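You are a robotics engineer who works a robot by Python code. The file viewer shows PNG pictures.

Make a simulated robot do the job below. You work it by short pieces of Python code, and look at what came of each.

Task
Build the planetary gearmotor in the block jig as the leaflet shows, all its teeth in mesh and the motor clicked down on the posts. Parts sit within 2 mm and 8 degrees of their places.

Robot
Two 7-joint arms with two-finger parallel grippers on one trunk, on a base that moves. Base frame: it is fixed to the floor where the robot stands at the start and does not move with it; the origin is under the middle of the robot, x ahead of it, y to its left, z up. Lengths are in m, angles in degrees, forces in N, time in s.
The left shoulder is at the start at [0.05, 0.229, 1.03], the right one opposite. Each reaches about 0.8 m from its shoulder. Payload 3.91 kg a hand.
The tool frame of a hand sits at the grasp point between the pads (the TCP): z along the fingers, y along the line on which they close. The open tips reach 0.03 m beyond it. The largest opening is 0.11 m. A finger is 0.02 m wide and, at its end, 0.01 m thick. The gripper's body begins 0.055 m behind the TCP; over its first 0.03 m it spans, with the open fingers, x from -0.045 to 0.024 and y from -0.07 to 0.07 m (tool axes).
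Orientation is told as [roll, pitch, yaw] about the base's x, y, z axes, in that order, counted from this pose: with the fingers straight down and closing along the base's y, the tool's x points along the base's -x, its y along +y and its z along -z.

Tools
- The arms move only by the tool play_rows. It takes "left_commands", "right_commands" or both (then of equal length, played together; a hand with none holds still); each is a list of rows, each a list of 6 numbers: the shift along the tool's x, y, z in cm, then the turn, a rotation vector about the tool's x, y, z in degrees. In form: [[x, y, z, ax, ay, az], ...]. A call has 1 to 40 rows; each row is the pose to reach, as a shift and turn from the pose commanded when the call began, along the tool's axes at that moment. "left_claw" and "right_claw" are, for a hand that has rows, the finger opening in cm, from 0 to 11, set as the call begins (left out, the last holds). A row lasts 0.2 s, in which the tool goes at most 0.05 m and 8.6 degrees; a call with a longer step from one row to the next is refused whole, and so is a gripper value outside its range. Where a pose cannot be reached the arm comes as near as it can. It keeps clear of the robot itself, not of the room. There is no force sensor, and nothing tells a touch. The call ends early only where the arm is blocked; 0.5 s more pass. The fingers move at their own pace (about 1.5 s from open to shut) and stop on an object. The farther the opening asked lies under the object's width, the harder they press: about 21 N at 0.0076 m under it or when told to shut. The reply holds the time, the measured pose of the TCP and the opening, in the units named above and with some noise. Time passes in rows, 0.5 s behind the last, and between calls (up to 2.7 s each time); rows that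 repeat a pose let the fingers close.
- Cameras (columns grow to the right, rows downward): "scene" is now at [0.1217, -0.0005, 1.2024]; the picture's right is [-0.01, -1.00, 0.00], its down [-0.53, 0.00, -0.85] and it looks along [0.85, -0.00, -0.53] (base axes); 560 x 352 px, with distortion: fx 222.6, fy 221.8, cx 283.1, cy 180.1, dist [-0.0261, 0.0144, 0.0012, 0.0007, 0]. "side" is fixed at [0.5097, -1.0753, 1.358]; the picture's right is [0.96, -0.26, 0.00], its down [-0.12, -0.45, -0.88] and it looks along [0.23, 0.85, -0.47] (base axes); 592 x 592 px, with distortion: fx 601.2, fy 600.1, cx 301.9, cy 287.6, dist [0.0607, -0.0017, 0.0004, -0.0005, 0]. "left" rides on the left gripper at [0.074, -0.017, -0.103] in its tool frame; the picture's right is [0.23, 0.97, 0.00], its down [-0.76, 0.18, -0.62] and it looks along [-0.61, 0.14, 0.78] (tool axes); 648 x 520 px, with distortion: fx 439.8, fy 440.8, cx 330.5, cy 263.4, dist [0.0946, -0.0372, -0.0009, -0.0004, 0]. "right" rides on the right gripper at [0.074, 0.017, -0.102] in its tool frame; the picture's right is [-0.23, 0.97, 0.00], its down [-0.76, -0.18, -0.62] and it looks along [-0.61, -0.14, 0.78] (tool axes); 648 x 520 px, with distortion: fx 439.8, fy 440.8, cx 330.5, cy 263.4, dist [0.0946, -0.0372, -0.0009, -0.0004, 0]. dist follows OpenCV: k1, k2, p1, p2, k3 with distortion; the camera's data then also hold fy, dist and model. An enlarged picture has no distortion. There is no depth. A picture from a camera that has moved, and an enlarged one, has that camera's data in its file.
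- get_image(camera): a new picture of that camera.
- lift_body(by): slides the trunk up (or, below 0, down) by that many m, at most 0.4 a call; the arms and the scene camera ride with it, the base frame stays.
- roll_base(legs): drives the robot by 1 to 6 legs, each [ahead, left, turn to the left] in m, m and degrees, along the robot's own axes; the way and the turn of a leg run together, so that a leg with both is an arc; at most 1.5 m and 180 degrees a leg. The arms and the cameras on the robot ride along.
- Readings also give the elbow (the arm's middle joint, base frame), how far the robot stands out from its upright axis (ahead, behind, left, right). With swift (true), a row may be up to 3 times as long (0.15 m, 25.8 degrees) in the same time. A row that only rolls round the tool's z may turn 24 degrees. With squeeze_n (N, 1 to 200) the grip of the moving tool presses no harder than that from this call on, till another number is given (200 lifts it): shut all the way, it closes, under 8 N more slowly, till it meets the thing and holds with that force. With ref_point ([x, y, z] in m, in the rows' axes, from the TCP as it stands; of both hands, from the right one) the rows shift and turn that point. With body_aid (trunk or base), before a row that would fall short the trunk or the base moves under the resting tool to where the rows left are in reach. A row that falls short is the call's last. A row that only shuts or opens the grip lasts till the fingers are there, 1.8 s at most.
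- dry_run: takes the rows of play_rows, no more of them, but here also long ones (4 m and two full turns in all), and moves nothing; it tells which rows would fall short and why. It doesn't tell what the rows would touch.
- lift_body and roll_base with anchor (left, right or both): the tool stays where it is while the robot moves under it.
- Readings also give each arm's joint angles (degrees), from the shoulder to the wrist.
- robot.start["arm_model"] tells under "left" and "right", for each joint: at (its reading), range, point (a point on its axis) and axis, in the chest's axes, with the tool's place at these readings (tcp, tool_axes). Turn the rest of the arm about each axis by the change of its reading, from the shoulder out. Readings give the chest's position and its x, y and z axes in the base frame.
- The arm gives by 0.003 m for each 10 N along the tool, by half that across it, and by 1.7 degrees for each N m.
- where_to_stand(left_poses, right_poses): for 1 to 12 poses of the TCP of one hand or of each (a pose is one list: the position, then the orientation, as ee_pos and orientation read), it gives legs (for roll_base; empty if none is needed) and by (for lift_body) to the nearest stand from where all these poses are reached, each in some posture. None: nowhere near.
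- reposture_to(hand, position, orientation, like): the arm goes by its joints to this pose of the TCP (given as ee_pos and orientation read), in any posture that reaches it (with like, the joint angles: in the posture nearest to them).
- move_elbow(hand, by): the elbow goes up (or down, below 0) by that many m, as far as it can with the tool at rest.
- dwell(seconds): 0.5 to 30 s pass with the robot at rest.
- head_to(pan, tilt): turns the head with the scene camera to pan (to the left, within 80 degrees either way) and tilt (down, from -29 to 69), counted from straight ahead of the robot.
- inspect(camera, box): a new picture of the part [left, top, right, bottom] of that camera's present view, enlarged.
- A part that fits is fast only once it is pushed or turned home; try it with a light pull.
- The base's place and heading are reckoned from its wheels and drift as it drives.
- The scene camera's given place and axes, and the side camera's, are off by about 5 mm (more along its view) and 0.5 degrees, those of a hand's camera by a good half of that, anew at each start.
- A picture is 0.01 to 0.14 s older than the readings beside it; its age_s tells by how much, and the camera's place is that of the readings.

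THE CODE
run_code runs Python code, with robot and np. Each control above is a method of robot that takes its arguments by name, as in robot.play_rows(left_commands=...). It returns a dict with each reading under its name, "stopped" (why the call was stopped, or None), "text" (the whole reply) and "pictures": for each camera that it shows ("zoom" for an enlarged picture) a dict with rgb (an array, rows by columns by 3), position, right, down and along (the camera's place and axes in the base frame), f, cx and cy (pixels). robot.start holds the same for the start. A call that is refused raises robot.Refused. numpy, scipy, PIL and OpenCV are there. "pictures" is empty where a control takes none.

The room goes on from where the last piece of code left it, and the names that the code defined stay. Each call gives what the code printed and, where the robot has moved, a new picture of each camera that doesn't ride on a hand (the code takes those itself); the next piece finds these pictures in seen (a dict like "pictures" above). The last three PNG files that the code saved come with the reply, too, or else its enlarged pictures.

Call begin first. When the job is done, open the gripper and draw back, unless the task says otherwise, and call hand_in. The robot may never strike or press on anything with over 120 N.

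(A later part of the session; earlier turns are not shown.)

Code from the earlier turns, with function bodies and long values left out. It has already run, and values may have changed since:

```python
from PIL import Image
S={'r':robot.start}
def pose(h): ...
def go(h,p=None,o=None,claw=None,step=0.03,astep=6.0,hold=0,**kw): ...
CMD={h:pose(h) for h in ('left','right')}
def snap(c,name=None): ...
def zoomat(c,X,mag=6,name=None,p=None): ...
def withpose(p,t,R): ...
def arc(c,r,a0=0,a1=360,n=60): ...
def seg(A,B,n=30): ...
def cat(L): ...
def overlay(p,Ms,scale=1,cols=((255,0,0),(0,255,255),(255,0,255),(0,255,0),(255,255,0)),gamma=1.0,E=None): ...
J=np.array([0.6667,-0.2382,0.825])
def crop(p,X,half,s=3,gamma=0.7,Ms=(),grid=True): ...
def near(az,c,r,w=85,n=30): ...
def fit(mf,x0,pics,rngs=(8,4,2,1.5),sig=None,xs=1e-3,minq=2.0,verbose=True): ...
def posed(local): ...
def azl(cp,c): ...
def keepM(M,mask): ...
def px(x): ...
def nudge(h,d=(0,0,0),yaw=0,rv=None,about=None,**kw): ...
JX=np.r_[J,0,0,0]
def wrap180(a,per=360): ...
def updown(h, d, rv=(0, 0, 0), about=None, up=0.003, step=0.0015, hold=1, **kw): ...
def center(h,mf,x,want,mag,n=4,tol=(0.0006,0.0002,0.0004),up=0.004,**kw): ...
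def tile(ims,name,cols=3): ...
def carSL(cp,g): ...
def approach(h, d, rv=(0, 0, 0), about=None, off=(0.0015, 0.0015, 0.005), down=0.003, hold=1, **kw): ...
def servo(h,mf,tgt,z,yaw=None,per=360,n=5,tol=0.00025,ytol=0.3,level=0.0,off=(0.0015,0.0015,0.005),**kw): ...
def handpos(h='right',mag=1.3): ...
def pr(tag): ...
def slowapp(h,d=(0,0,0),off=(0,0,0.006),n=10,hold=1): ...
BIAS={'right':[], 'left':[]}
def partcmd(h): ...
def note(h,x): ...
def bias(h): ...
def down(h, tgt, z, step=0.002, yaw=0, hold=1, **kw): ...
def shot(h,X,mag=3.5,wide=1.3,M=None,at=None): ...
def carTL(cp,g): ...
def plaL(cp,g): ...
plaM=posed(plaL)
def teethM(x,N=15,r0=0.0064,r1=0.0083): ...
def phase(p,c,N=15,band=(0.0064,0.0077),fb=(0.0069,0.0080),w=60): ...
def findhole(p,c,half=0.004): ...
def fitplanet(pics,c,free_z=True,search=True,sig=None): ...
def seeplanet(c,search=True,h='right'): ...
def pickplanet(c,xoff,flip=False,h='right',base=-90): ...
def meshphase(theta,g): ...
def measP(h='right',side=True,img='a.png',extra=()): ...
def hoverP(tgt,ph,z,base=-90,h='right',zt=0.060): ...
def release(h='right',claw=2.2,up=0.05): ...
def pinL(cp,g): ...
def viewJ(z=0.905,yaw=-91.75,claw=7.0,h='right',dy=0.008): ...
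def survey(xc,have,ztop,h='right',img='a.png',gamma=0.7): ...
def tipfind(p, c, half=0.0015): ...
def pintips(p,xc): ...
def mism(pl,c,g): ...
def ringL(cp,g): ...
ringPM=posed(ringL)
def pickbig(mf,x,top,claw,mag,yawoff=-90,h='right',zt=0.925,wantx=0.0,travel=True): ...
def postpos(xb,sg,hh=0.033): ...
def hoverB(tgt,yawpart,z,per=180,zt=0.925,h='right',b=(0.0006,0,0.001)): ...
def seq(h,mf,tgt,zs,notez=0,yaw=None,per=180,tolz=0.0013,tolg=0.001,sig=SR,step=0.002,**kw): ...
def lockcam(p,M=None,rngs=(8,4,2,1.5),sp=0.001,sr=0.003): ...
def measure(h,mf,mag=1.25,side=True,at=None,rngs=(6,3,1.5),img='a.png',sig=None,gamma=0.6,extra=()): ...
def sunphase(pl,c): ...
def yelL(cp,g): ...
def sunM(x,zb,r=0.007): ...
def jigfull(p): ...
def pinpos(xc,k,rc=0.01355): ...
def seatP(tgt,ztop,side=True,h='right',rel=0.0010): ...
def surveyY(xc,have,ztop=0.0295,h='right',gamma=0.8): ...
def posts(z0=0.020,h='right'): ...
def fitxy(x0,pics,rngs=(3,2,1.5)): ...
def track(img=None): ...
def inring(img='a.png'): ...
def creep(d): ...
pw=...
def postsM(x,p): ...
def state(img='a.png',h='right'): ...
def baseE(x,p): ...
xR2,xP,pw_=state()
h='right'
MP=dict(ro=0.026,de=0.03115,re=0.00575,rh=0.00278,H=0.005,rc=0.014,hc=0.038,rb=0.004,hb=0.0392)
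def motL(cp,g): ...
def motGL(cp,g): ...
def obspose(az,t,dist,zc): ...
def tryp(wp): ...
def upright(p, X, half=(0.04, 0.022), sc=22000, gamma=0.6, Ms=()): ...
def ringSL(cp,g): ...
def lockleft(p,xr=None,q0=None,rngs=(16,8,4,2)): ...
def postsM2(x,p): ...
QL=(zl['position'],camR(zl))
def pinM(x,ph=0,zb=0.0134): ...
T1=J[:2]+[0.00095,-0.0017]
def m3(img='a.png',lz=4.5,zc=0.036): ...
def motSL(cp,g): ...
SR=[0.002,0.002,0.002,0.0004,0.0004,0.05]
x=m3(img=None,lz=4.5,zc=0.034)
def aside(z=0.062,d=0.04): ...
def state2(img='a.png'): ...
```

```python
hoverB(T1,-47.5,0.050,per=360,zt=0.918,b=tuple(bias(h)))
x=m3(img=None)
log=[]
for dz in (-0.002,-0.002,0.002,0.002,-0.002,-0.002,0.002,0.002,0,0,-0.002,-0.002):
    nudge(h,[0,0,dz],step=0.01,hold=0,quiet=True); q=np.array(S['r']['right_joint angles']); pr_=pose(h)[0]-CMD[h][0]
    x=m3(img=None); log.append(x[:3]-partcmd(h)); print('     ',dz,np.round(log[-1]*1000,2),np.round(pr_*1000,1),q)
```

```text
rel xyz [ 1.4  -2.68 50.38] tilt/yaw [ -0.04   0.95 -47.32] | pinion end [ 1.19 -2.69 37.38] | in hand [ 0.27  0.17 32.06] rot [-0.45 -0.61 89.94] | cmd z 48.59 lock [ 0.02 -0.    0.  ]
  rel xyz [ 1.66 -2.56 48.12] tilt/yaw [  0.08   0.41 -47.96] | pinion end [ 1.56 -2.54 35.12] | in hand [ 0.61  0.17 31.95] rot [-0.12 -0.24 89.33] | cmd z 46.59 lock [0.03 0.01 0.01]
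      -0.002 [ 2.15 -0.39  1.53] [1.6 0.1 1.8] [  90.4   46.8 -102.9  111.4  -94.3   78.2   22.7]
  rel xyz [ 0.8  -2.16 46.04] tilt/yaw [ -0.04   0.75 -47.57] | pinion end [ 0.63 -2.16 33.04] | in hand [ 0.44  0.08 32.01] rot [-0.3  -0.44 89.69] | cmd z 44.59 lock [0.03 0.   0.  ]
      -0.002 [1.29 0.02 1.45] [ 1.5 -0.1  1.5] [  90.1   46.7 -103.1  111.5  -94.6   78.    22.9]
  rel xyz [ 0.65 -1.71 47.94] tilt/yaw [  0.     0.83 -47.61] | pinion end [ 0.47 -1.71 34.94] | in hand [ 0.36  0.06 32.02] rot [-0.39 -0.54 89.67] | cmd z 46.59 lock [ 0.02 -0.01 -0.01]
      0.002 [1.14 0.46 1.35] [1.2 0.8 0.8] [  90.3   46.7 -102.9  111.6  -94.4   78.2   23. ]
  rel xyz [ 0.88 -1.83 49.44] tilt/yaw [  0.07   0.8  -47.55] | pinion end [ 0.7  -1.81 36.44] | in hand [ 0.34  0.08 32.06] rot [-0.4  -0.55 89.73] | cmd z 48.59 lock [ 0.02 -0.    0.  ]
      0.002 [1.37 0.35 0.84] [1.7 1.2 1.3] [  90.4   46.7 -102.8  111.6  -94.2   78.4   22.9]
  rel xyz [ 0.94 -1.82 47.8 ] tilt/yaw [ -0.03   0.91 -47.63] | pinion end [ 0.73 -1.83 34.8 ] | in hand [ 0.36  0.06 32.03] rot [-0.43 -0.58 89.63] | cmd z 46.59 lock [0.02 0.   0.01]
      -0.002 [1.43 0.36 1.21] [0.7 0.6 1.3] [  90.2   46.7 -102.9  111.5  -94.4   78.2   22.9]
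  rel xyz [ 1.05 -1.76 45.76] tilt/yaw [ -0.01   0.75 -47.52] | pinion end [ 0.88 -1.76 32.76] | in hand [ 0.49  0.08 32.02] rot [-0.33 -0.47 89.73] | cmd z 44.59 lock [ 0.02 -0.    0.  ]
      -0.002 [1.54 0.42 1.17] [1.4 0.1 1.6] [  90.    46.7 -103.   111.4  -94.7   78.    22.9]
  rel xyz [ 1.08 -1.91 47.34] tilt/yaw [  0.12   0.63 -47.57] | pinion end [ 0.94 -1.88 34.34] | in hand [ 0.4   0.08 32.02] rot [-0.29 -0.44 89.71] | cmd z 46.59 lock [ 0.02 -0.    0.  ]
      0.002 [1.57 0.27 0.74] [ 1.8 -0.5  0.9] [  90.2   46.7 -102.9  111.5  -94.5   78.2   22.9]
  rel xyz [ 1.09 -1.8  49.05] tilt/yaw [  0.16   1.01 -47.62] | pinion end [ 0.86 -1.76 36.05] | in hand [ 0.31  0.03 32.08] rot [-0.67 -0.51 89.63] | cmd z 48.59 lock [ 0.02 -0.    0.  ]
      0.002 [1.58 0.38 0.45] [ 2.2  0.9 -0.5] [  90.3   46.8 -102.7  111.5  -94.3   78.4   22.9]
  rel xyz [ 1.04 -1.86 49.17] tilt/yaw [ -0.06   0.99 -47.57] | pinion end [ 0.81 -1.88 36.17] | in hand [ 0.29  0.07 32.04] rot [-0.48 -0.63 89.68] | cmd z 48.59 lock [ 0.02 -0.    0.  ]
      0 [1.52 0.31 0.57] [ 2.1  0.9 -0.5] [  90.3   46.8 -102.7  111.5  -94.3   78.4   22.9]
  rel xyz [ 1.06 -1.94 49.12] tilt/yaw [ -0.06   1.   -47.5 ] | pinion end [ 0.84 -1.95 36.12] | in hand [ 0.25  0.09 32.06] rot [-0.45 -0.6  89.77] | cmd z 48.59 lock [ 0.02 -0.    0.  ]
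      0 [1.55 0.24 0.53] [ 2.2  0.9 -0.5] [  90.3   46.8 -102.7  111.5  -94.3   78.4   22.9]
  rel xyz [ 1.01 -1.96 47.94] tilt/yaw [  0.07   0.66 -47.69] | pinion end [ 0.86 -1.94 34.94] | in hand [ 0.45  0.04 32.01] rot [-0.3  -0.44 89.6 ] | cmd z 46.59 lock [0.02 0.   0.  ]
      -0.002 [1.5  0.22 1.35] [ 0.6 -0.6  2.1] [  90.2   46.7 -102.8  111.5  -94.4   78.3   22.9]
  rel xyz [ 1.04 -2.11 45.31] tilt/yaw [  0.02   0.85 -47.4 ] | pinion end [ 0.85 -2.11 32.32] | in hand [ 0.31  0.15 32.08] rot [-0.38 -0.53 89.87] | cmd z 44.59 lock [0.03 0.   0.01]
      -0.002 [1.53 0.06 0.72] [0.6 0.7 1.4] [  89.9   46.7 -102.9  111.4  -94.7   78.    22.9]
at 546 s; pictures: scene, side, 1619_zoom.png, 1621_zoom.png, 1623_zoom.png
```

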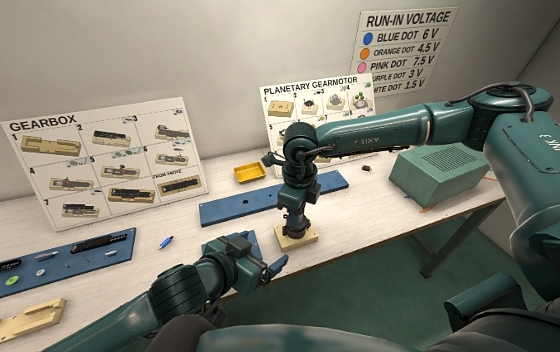

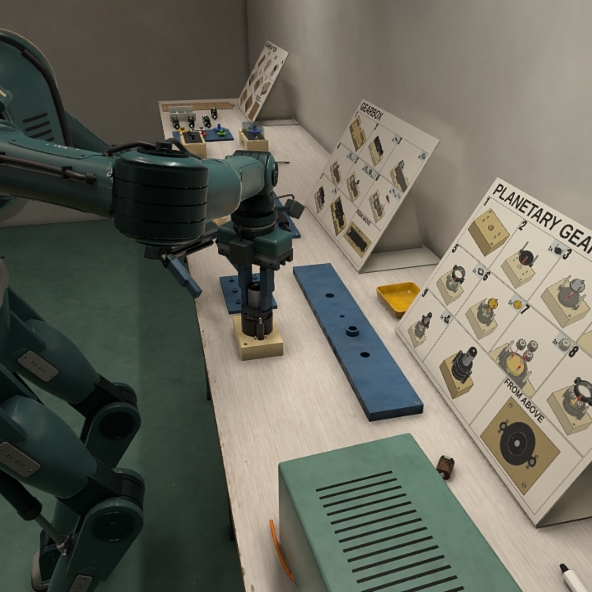

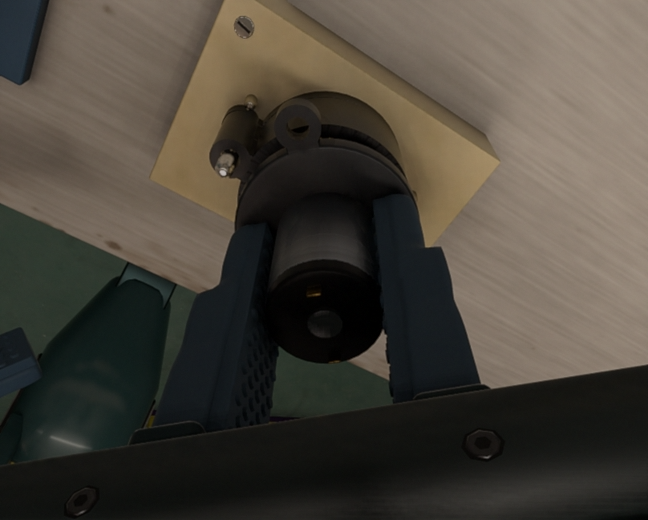

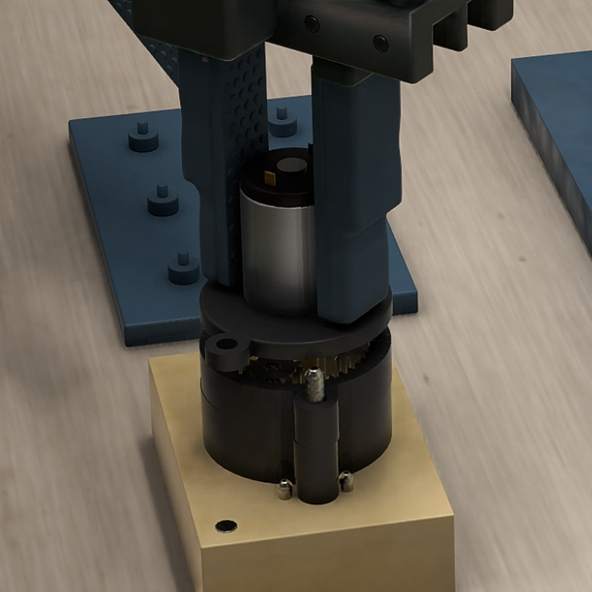

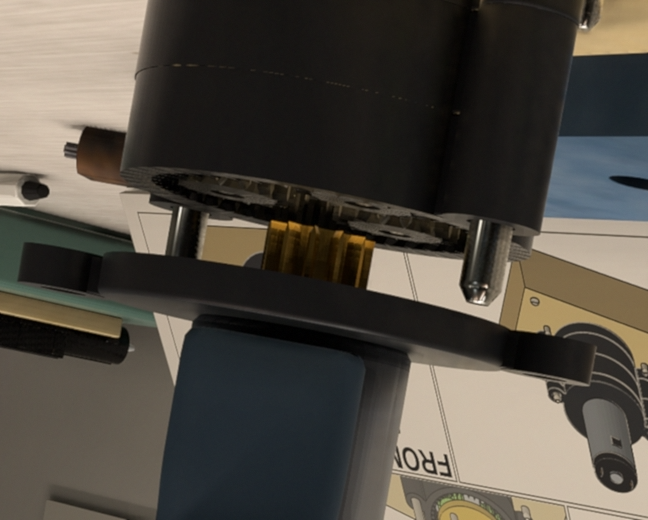

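```python
def step1(d=(0,0,0),yaw=0,**kw):
    about=S['x'][:3]-(S['x'][:3]-partcmd(h))
    nudge(h,d,yaw=yaw,about=about,step=0.02,astep=8,quiet=True); return m3(**{'img':None,**kw})
def servo3(T,z,tol=0.0002,n=8,zt=0.0005,gain=0.8,yaw=None):
    x=S['x']
    for i in range(n):
        e=np.r_[T,J[2]+z]-x[:3]; ey=0 if yaw is None else yaw-np.degrees(x[5])
        if np.hypot(*e[:2])<tol and abs(e[2])<zt and abs(ey)<0.3: return True
        x=step1(e*[gain,gain,0.8],yaw=0.7*ey if abs(ey)>0.25 else 0)
    return False
def bigleft(name='b.png',zc=0.033):
    z=withpose(zoomat('left',J+[0,0,zc],6,p=withpose(snap('left'),*QL)),*QL)
    I=upright(z,J+[0,0,zc],(0.027,0.010),sc=33000,gamma=0.45)
    if name: Image.fromarray(I).save(name)
    return I
T1=J[:2]+[0.00108,-0.00162]
ok=servo3(T1,0.0436); print(ok)
I1=bigleft(None)
if ok:
    x=step1([0,0,-0.0017],img='a.png',zc=0.034)
    tile([I1,bigleft(None)],'b.png',cols=1)
```

```text
rel xyz [ 1.   -2.   43.95] tilt/yaw [ -0.02   0.77 -47.56] | pinion end [ 0.82 -2.01 30.95] | in hand [ 0.36  0.07 32.03] rot [-0.35 -0.5  89.7 ] | cmd z 43.22 lock [ 0.03 -0.    0.  ]
  rel xyz [ 1.04 -1.97 43.85] tilt/yaw [ -0.02   0.84 -47.56] | pinion end [ 0.84 -1.98 30.85] | in hand [ 0.36  0.06 32.04] rot [-0.4  -0.55 89.71] | cmd z 42.94 lock [ 0.03 -0.    0.  ]
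  rel xyz [ 1.36 -0.97 43.66] tilt/yaw [ -0.03   0.88 -47.55] | pinion end [ 1.17 -0.97 30.66] | in hand [ 0.28  0.07 32.  ] rot [-0.44 -0.59 89.69] | cmd z 42.74 lock [ 0.03 -0.    0.01]
  rel xyz [ 0.42 -1.43 43.37] tilt/yaw [  0.22   0.51 -47.79] | pinion end [ 0.3  -1.38 30.37] | in hand [ 0.57  0.03 31.99] rot [-0.36 -0.14 89.48] | cmd z 42.69 lock [ 0.03 -0.    0.01]
  rel xyz [ 0.98 -2.01 43.82] tilt/yaw [ -0.02   0.86 -47.54] | pinion end [ 0.79 -2.01 30.82] | in hand [ 0.32  0.05 32.11] rot [-0.39 -0.54 89.7 ] | cmd z 42.88 lock [ 0.03 -0.    0.01]
  rel xyz [ 1.16 -2.06 44.02] tilt/yaw [ -0.02   0.79 -47.54] | pinion end [ 0.98 -2.06 31.02] | in hand [ 0.33  0.07 32.02] rot [-0.35 -0.5  89.73] | cmd z 42.70 lock [ 0.02 -0.    0.  ]
  rel xyz [ 1.56 -1.11 43.78] tilt/yaw [ -0.06   0.91 -47.49] | pinion end [ 1.36 -1.13 30.78] | in hand [ 0.26  0.08 32.01] rot [-0.43 -0.58 89.74] | cmd z 42.37 lock [ 0.03 -0.    0.  ]
  rel xyz [ 0.51 -1.7  43.56] tilt/yaw [ -0.06   0.76 -47.56] | pinion end [ 0.33 -1.71 30.56] | in hand [ 0.4   0.09 31.96] rot [-0.33 -0.48 89.71] | cmd z 42.22 lock [ 0.03 -0.    0.01]
False
at 550 s; pictures: scene, side, 1678_zoom.png, 1680_zoom.png, 1682_zoom.png
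```

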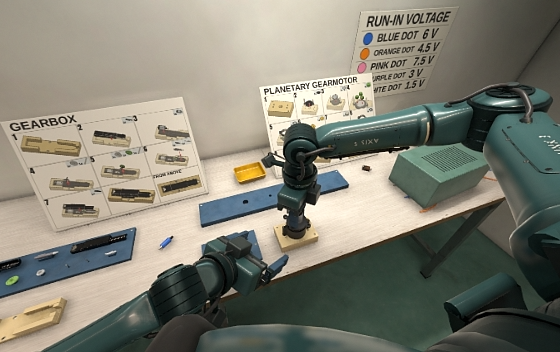

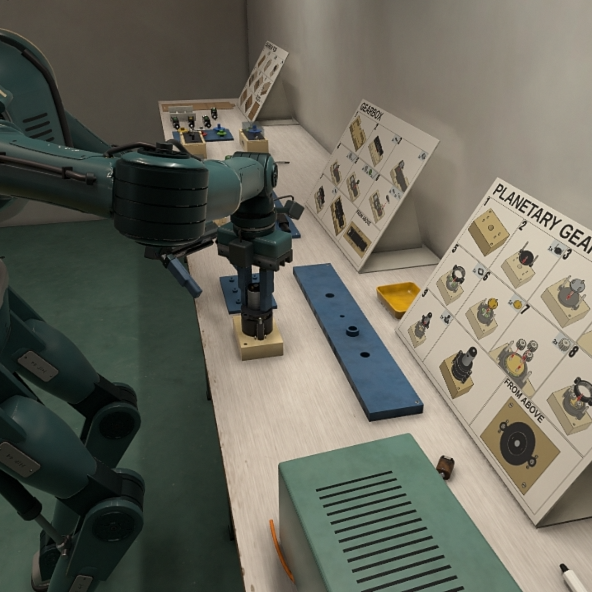

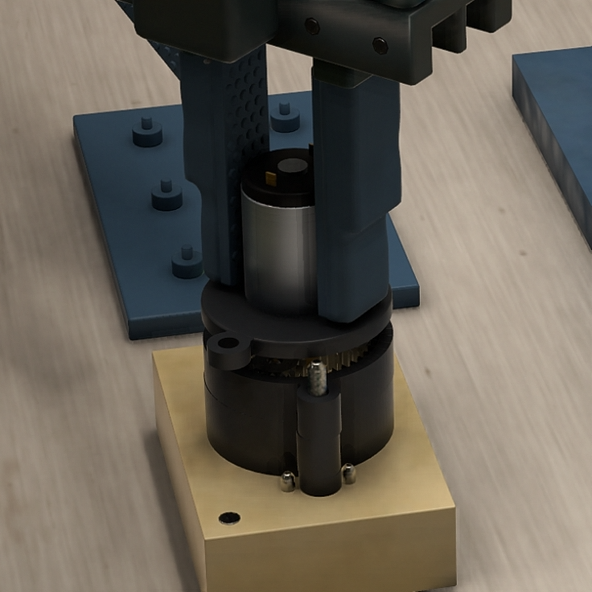

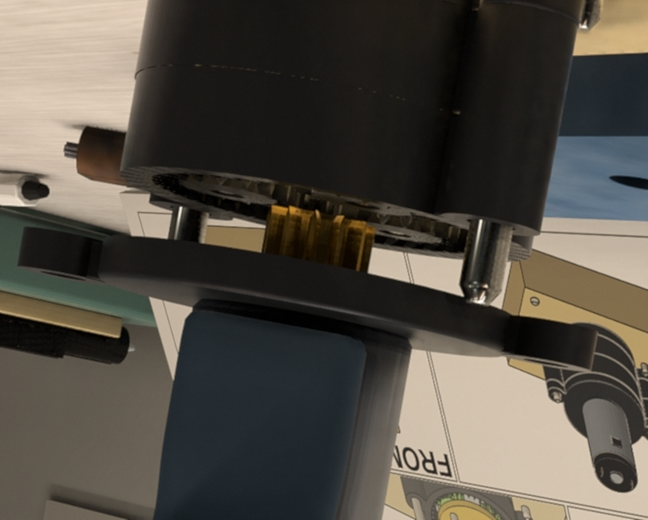

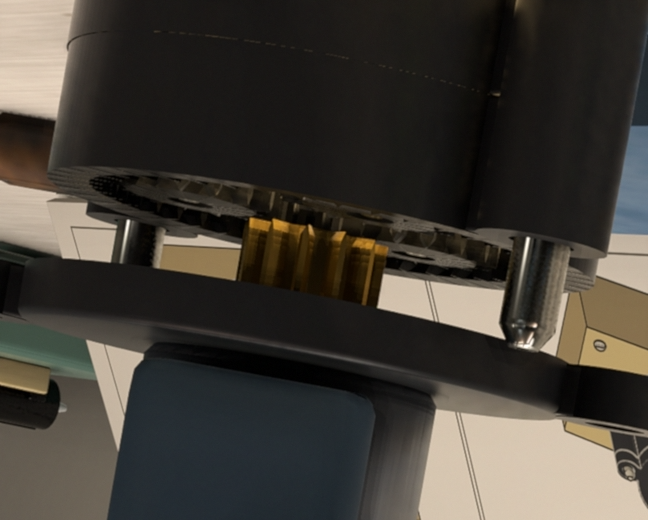

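```python
def bounce(T,z,tol=0.00025,n=8,gain=0.5,up=0.002,yaw=None):
    # ends with the flange near z, reached by a pure downward row
    for i in range(n):
        x=S['x']; e=np.r_[T,J[2]+z]-x[:3]; ey=0 if yaw is None else yaw-np.degrees(x[5])
        if i>0 and np.hypot(*e[:2])<tol and abs(ey)<0.4: return True
        nudge(h,e*[gain,gain,0.5]+[0,0,up],yaw=0.6*ey if abs(ey)>0.25 else 0,about=partcmd(h),step=0.02,quiet=True)
        x=step1([0,0,-up])
    e=np.array(T)-S['x'][:2]; return bool(np.hypot(*e)<tol)
ok=bounce(T1,0.0440); print(ok)
I1=bigleft(None)
if ok:
    x=step1([0,0,-0.002],img='a.png',zc=0.034)
tile([I1,bigleft(None)],'b.png',cols=1)
```

```text
rel xyz [ 1.75 -1.25 44.82] tilt/yaw [ -0.04   0.85 -47.51] | pinion end [ 1.55 -1.26 31.82] | in hand [ 0.33  0.12 31.97] rot [-0.39 -0.55 89.74] | cmd z 42.44 lock [0.02 0.   0.01]
  rel xyz [ 0.82 -1.38 42.74] tilt/yaw [  0.06   0.81 -47.64] | pinion end [ 0.64 -1.37 29.74] | in hand [ 0.36  0.01 32.04] rot [-0.44 -0.39 89.6 ] | cmd z 42.03 lock [ 0.03 -0.    0.02]
  rel xyz [ 0.84 -1.59 44.35] tilt/yaw [ -0.08   0.88 -47.54] | pinion end [ 0.64 -1.61 31.35] | in hand [ 0.3   0.07 32.02] rot [-0.38 -0.53 89.71] | cmd z 42.66 lock [ 0.03 -0.01  0.  ]
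True
  rel xyz [ 0.93 -1.82 41.6 ] tilt/yaw [ -0.08   1.03 -47.24] | pinion end [ 0.69 -1.84 28.6 ] | in hand [ 0.2   0.19 32.03] rot [-0.5  -0.65 90.  ] | cmd z 40.66 lock [0.03 0.01 0.01]
at 554 s; pictures: scene, side, a.png, b.png
```

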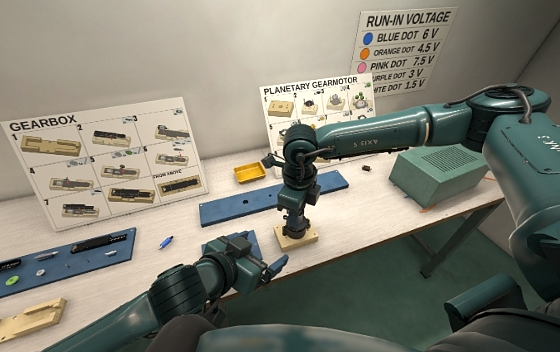

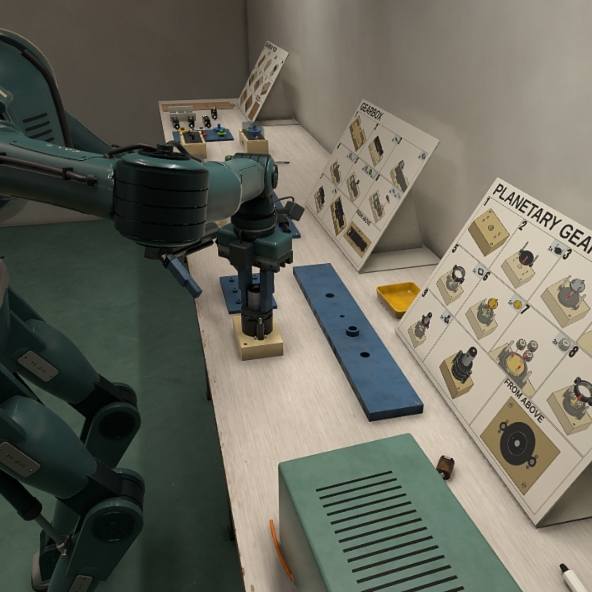

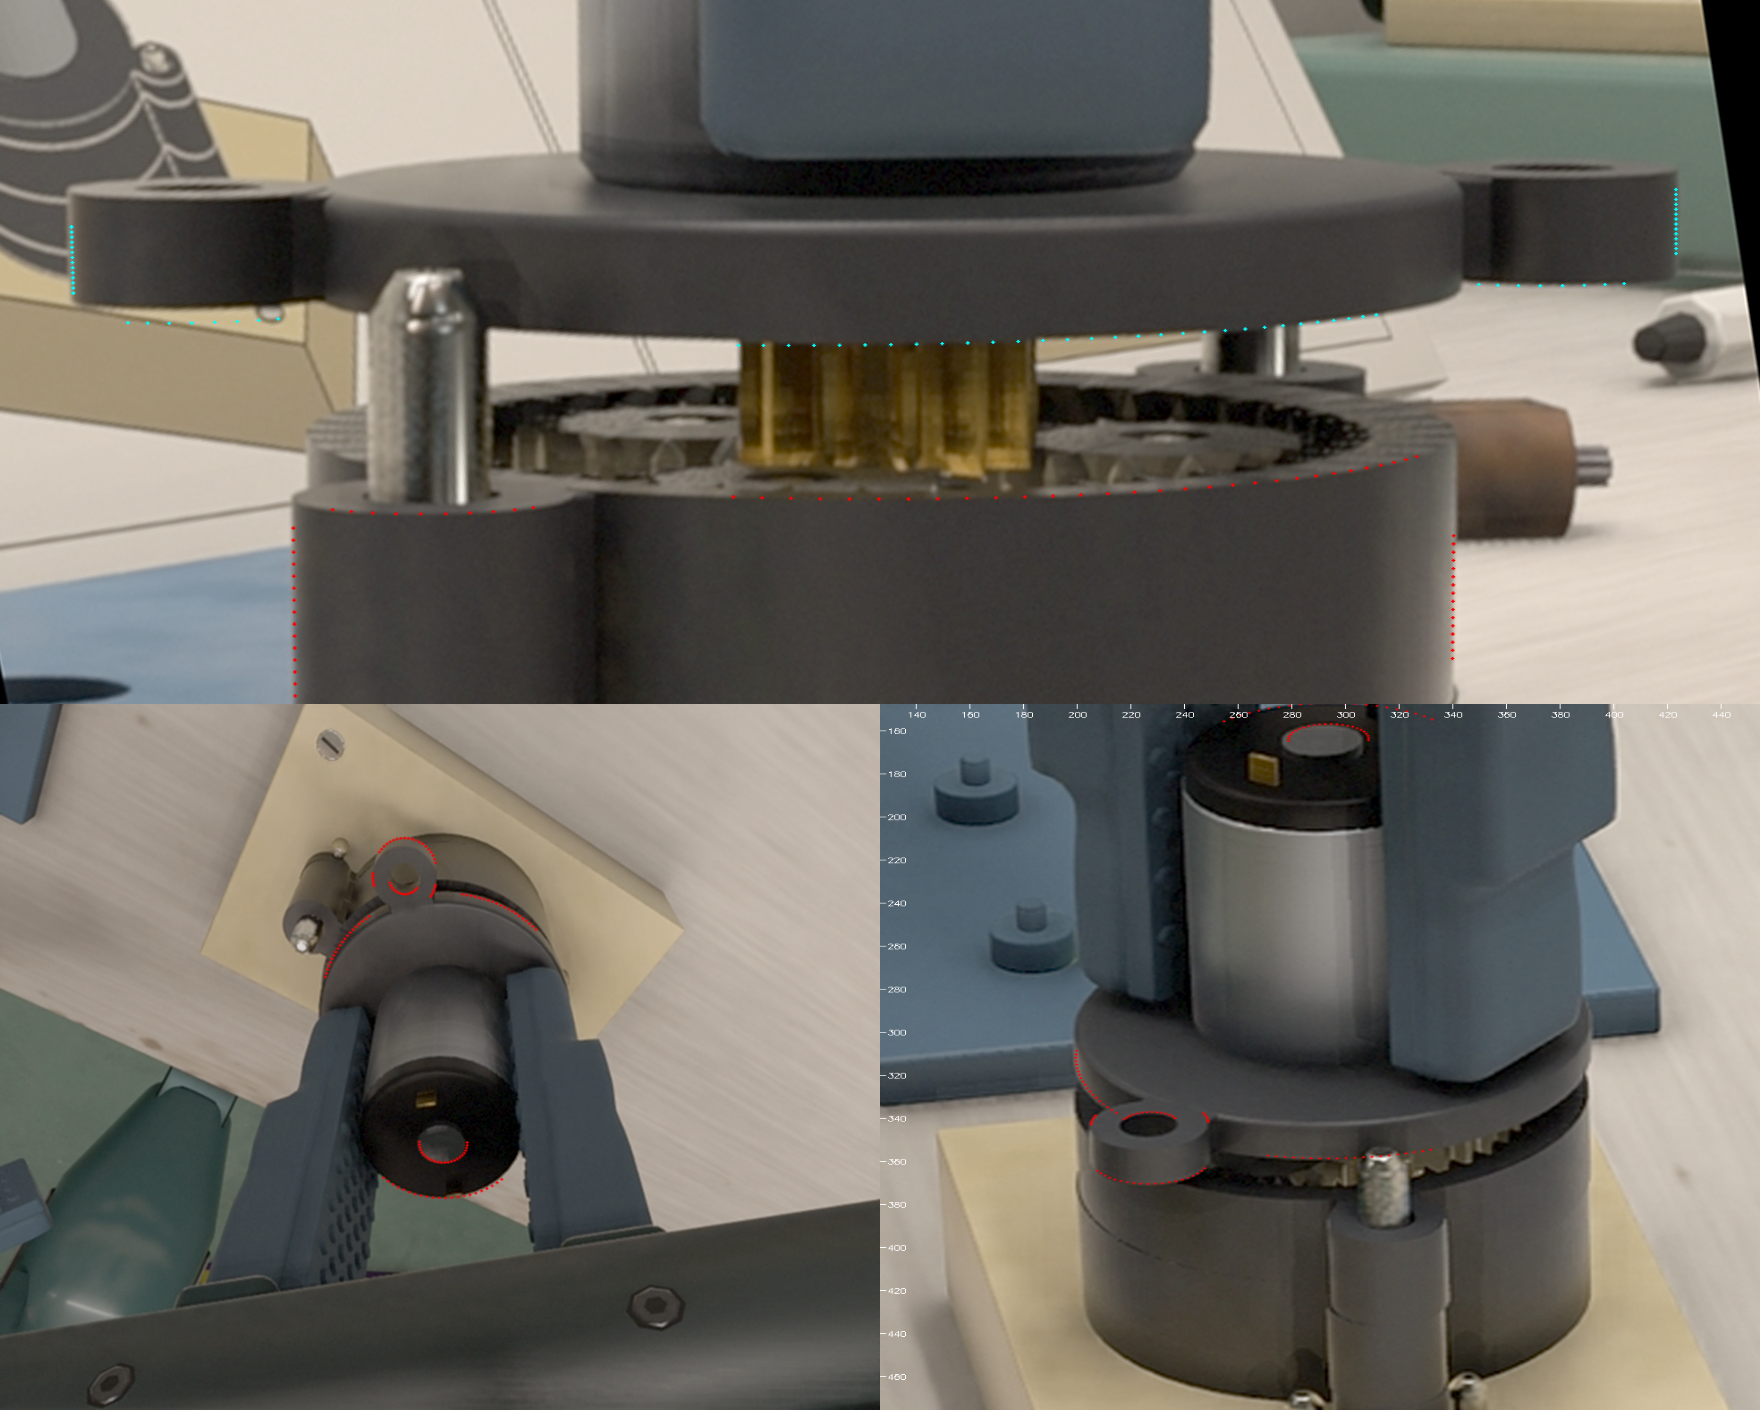

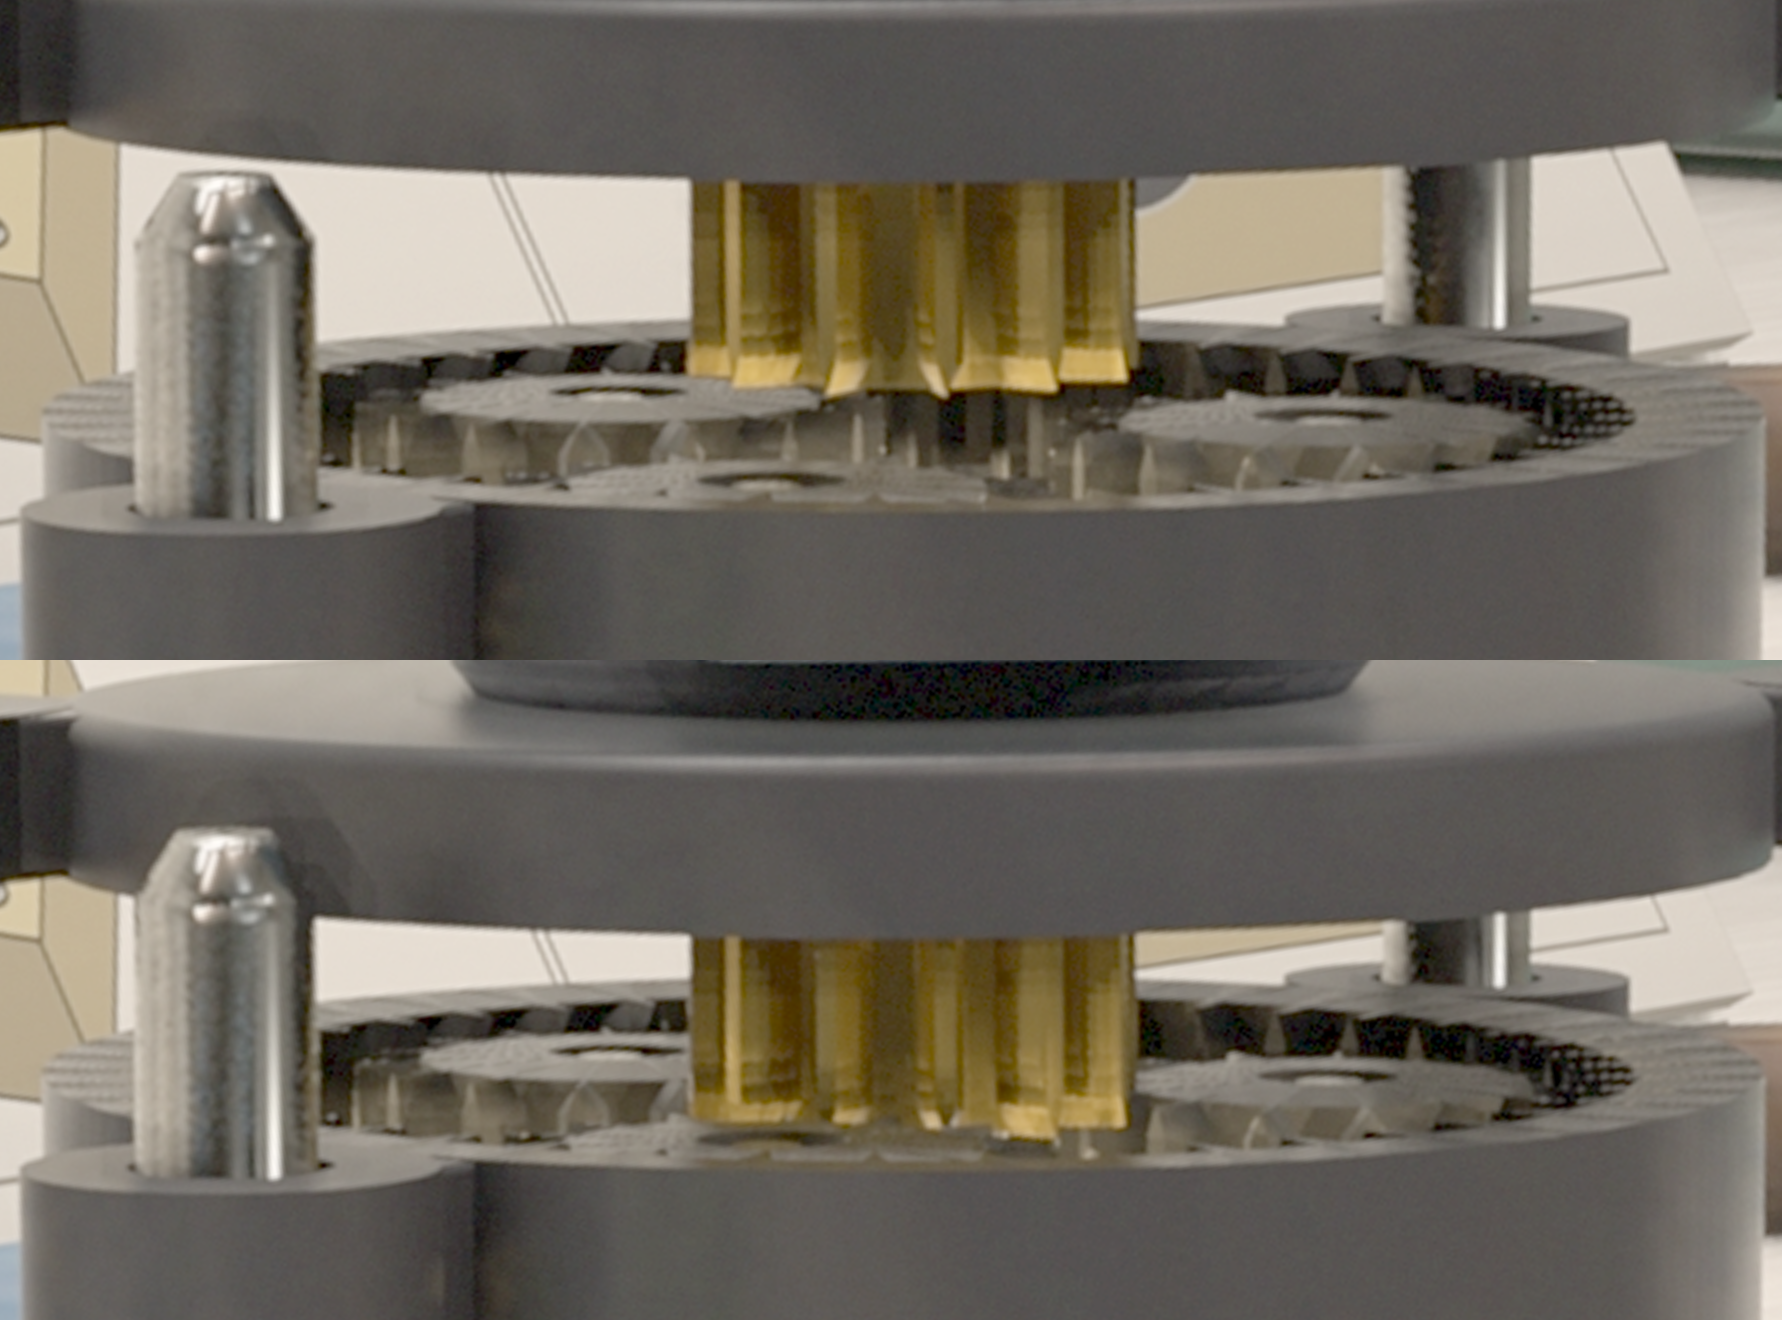

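```python
_motSL=motSL
def motSL2(cp,g):
    M=_motSL(cp,g); k=np.ones(len(M[0]),bool); k[30+14:30+22]=False
    return keepM(M,k)
motSM=posed(motSL2)
x=m3(img=None,zc=0.034); ims=[]
for dz in (-0.0012,-0.0013):
    x=step1([0,0,dz],img='a.png',zc=0.034); ims.append(bigleft(None)); lag=(x[2]-partcmd(h)[2])*1000; print('   z offset %.2f'%lag)
    if lag>2.0: break
tile(ims,'b.png',cols=1)
```

```text
rel xyz [ 0.94 -1.81 41.6 ] tilt/yaw [ -0.08   1.03 -47.28] | pinion end [ 0.7  -1.83 28.6 ] | in hand [ 0.21  0.18 32.03] rot [-0.49 -0.65 89.96] | cmd z 40.66 lock [0.03 0.01 0.01]
  rel xyz [ 0.58 -1.51 40.14] tilt/yaw [ -0.09   0.96 -47.42] | pinion end [ 0.37 -1.53 27.14] | in hand [ 0.25  0.11 32.06] rot [-0.43 -0.59 89.83] | cmd z 39.46 lock [0.03 0.01 0.01]
   z offset 0.68
  rel xyz [ 0.52 -1.43 38.87] tilt/yaw [  0.03   0.74 -47.57] | pinion end [ 0.35 -1.43 25.87] | in hand [ 0.3   0.04 32.02] rot [-0.33 -0.48 89.7 ] | cmd z 38.16 lock [0.03 0.   0.01]
   z offset 0.71
at 555 s; pictures: scene, side, a.png, b.png
```

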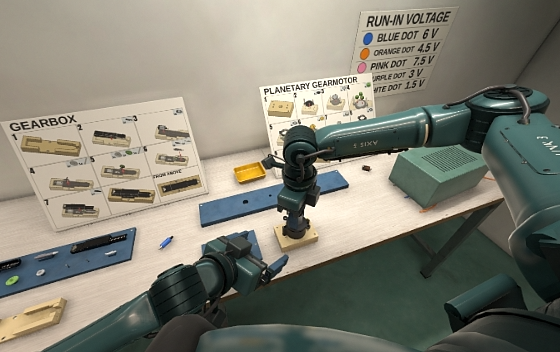

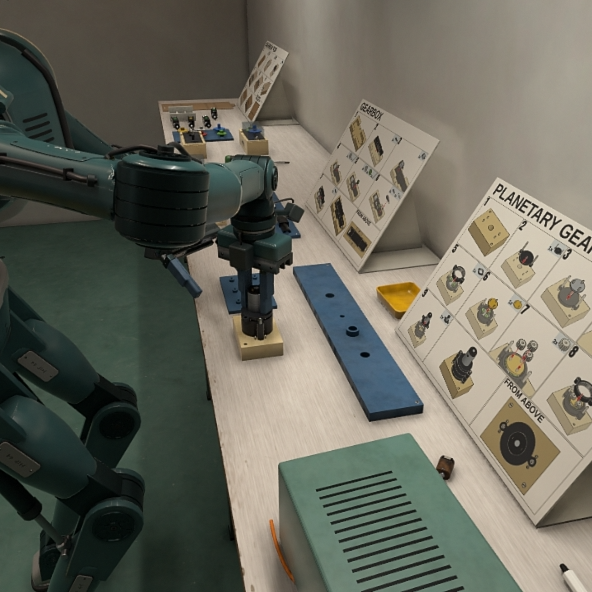

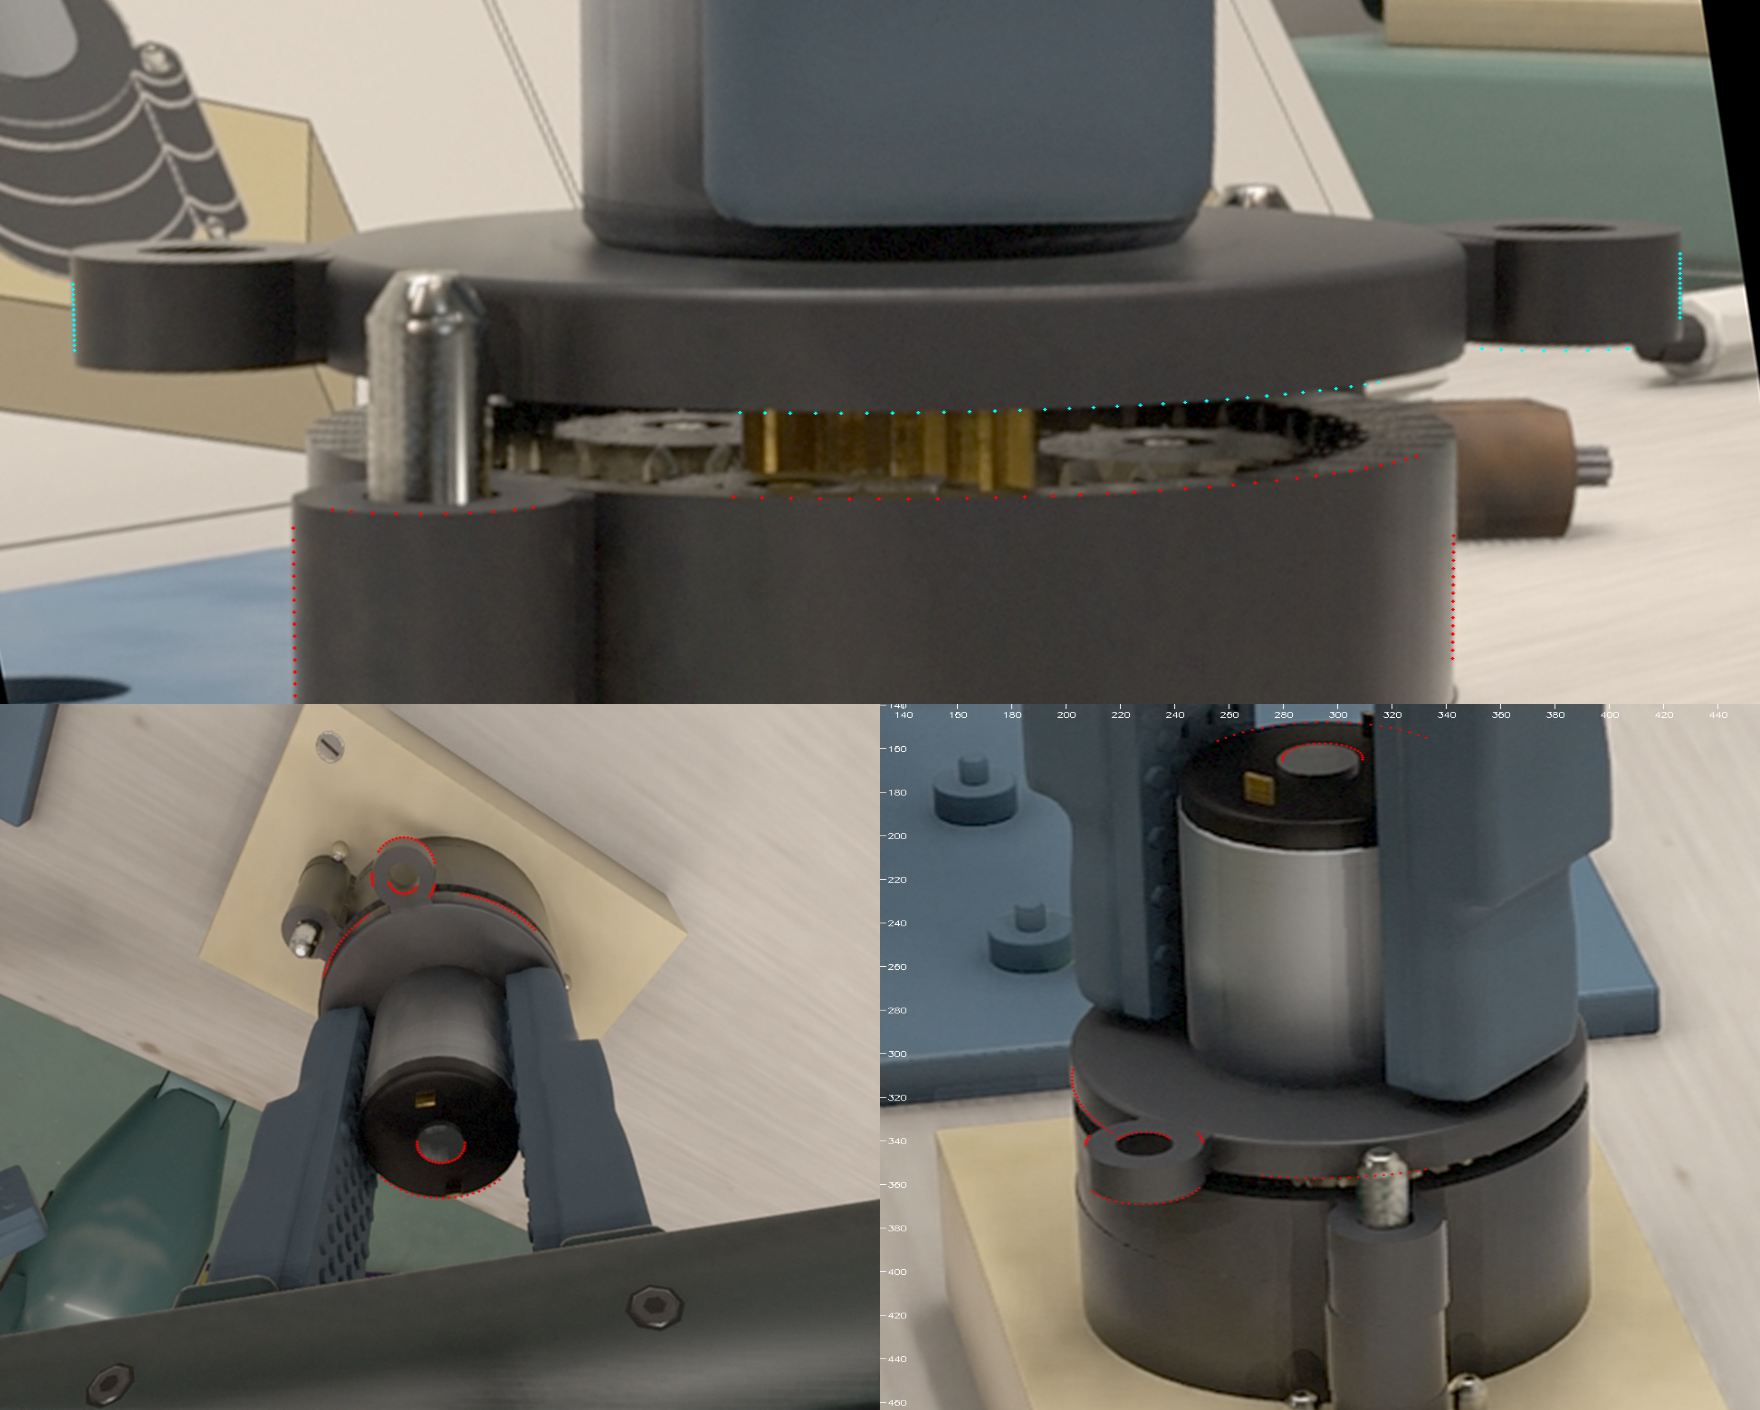

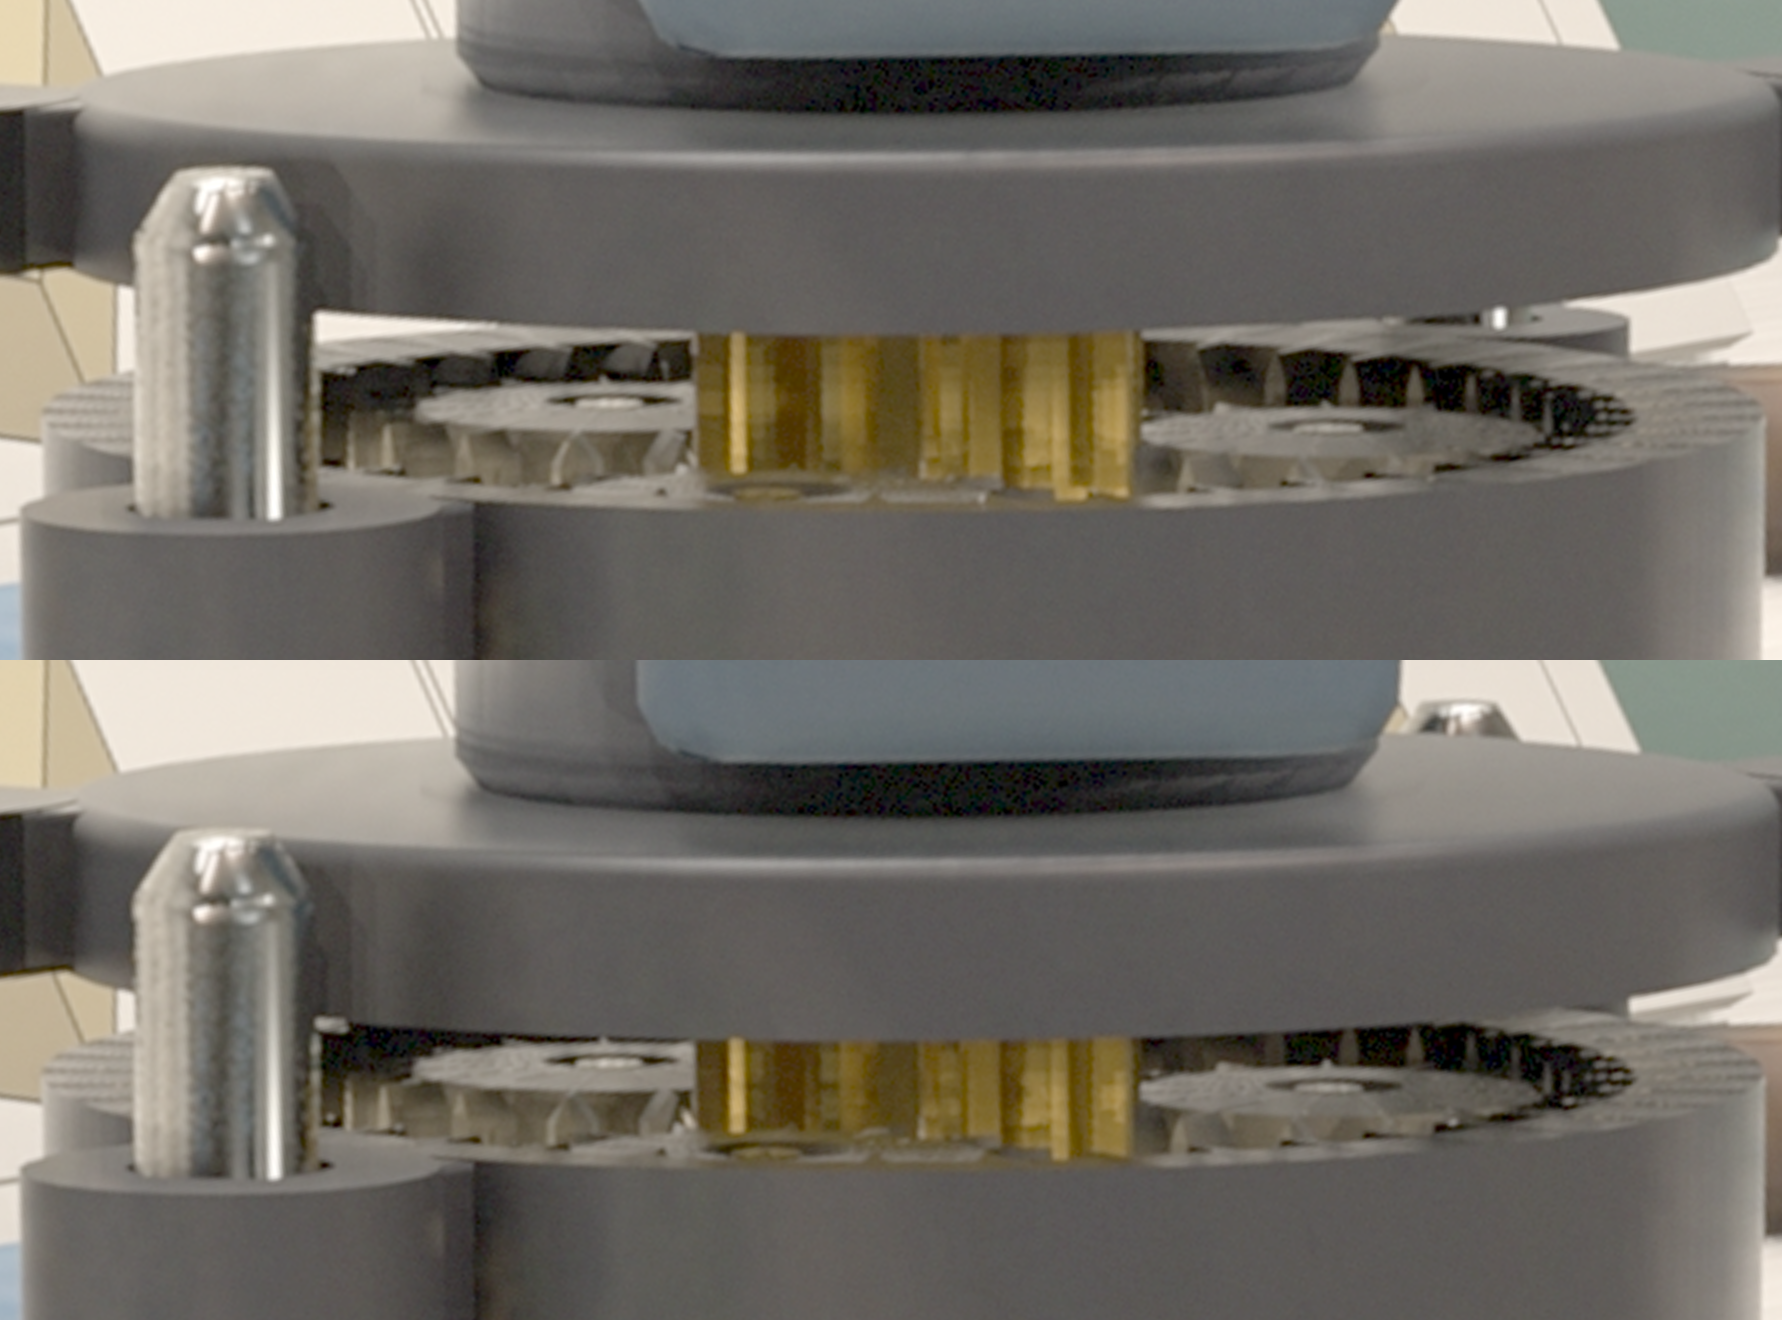

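```python
ims=[]
x=step1([0.0001,0.0004,-0.0012],zc=0.034); ims.append(bigleft(None))
for i in range(2):
    nudge(h,yaw=7.9,about=partcmd(h),astep=1.6,quiet=True); x=m3(zc=0.034,img='a.png' if i else None); ims.append(bigleft(None))
tile(ims,'b.png',cols=1)
```

```text
rel xyz [ 0.53 -1.42 37.42] tilt/yaw [ -0.09   1.   -47.42] | pinion end [ 0.31 -1.44 24.43] | in hand [ 0.2   0.08 32.04] rot [-0.47 -0.63 89.83] | cmd z 36.96 lock [ 0.04 -0.01  0.01]
  rel xyz [ 0.74 -1.57 38.21] tilt/yaw [ -0.24   0.8  -40.12] | pinion end [ 0.56 -1.62 25.22] | in hand [ 0.25  0.02 32.04] rot [-0.23 -0.66 89.77] | cmd z 36.96 lock [ 0.03 -0.01 -0.01]
  rel xyz [ 1.14 -1.26 37.57] tilt/yaw [ -0.28   0.79 -31.7 ] | pinion end [ 0.96 -1.32 24.57] | in hand [ 0.23 -0.1  32.22] rot [-0.29 -0.8  89.93] | cmd z 36.96 lock [ 0.05 -0.01 -0.  ]
at 558 s; pictures: scene, side, a.png, b.png
```

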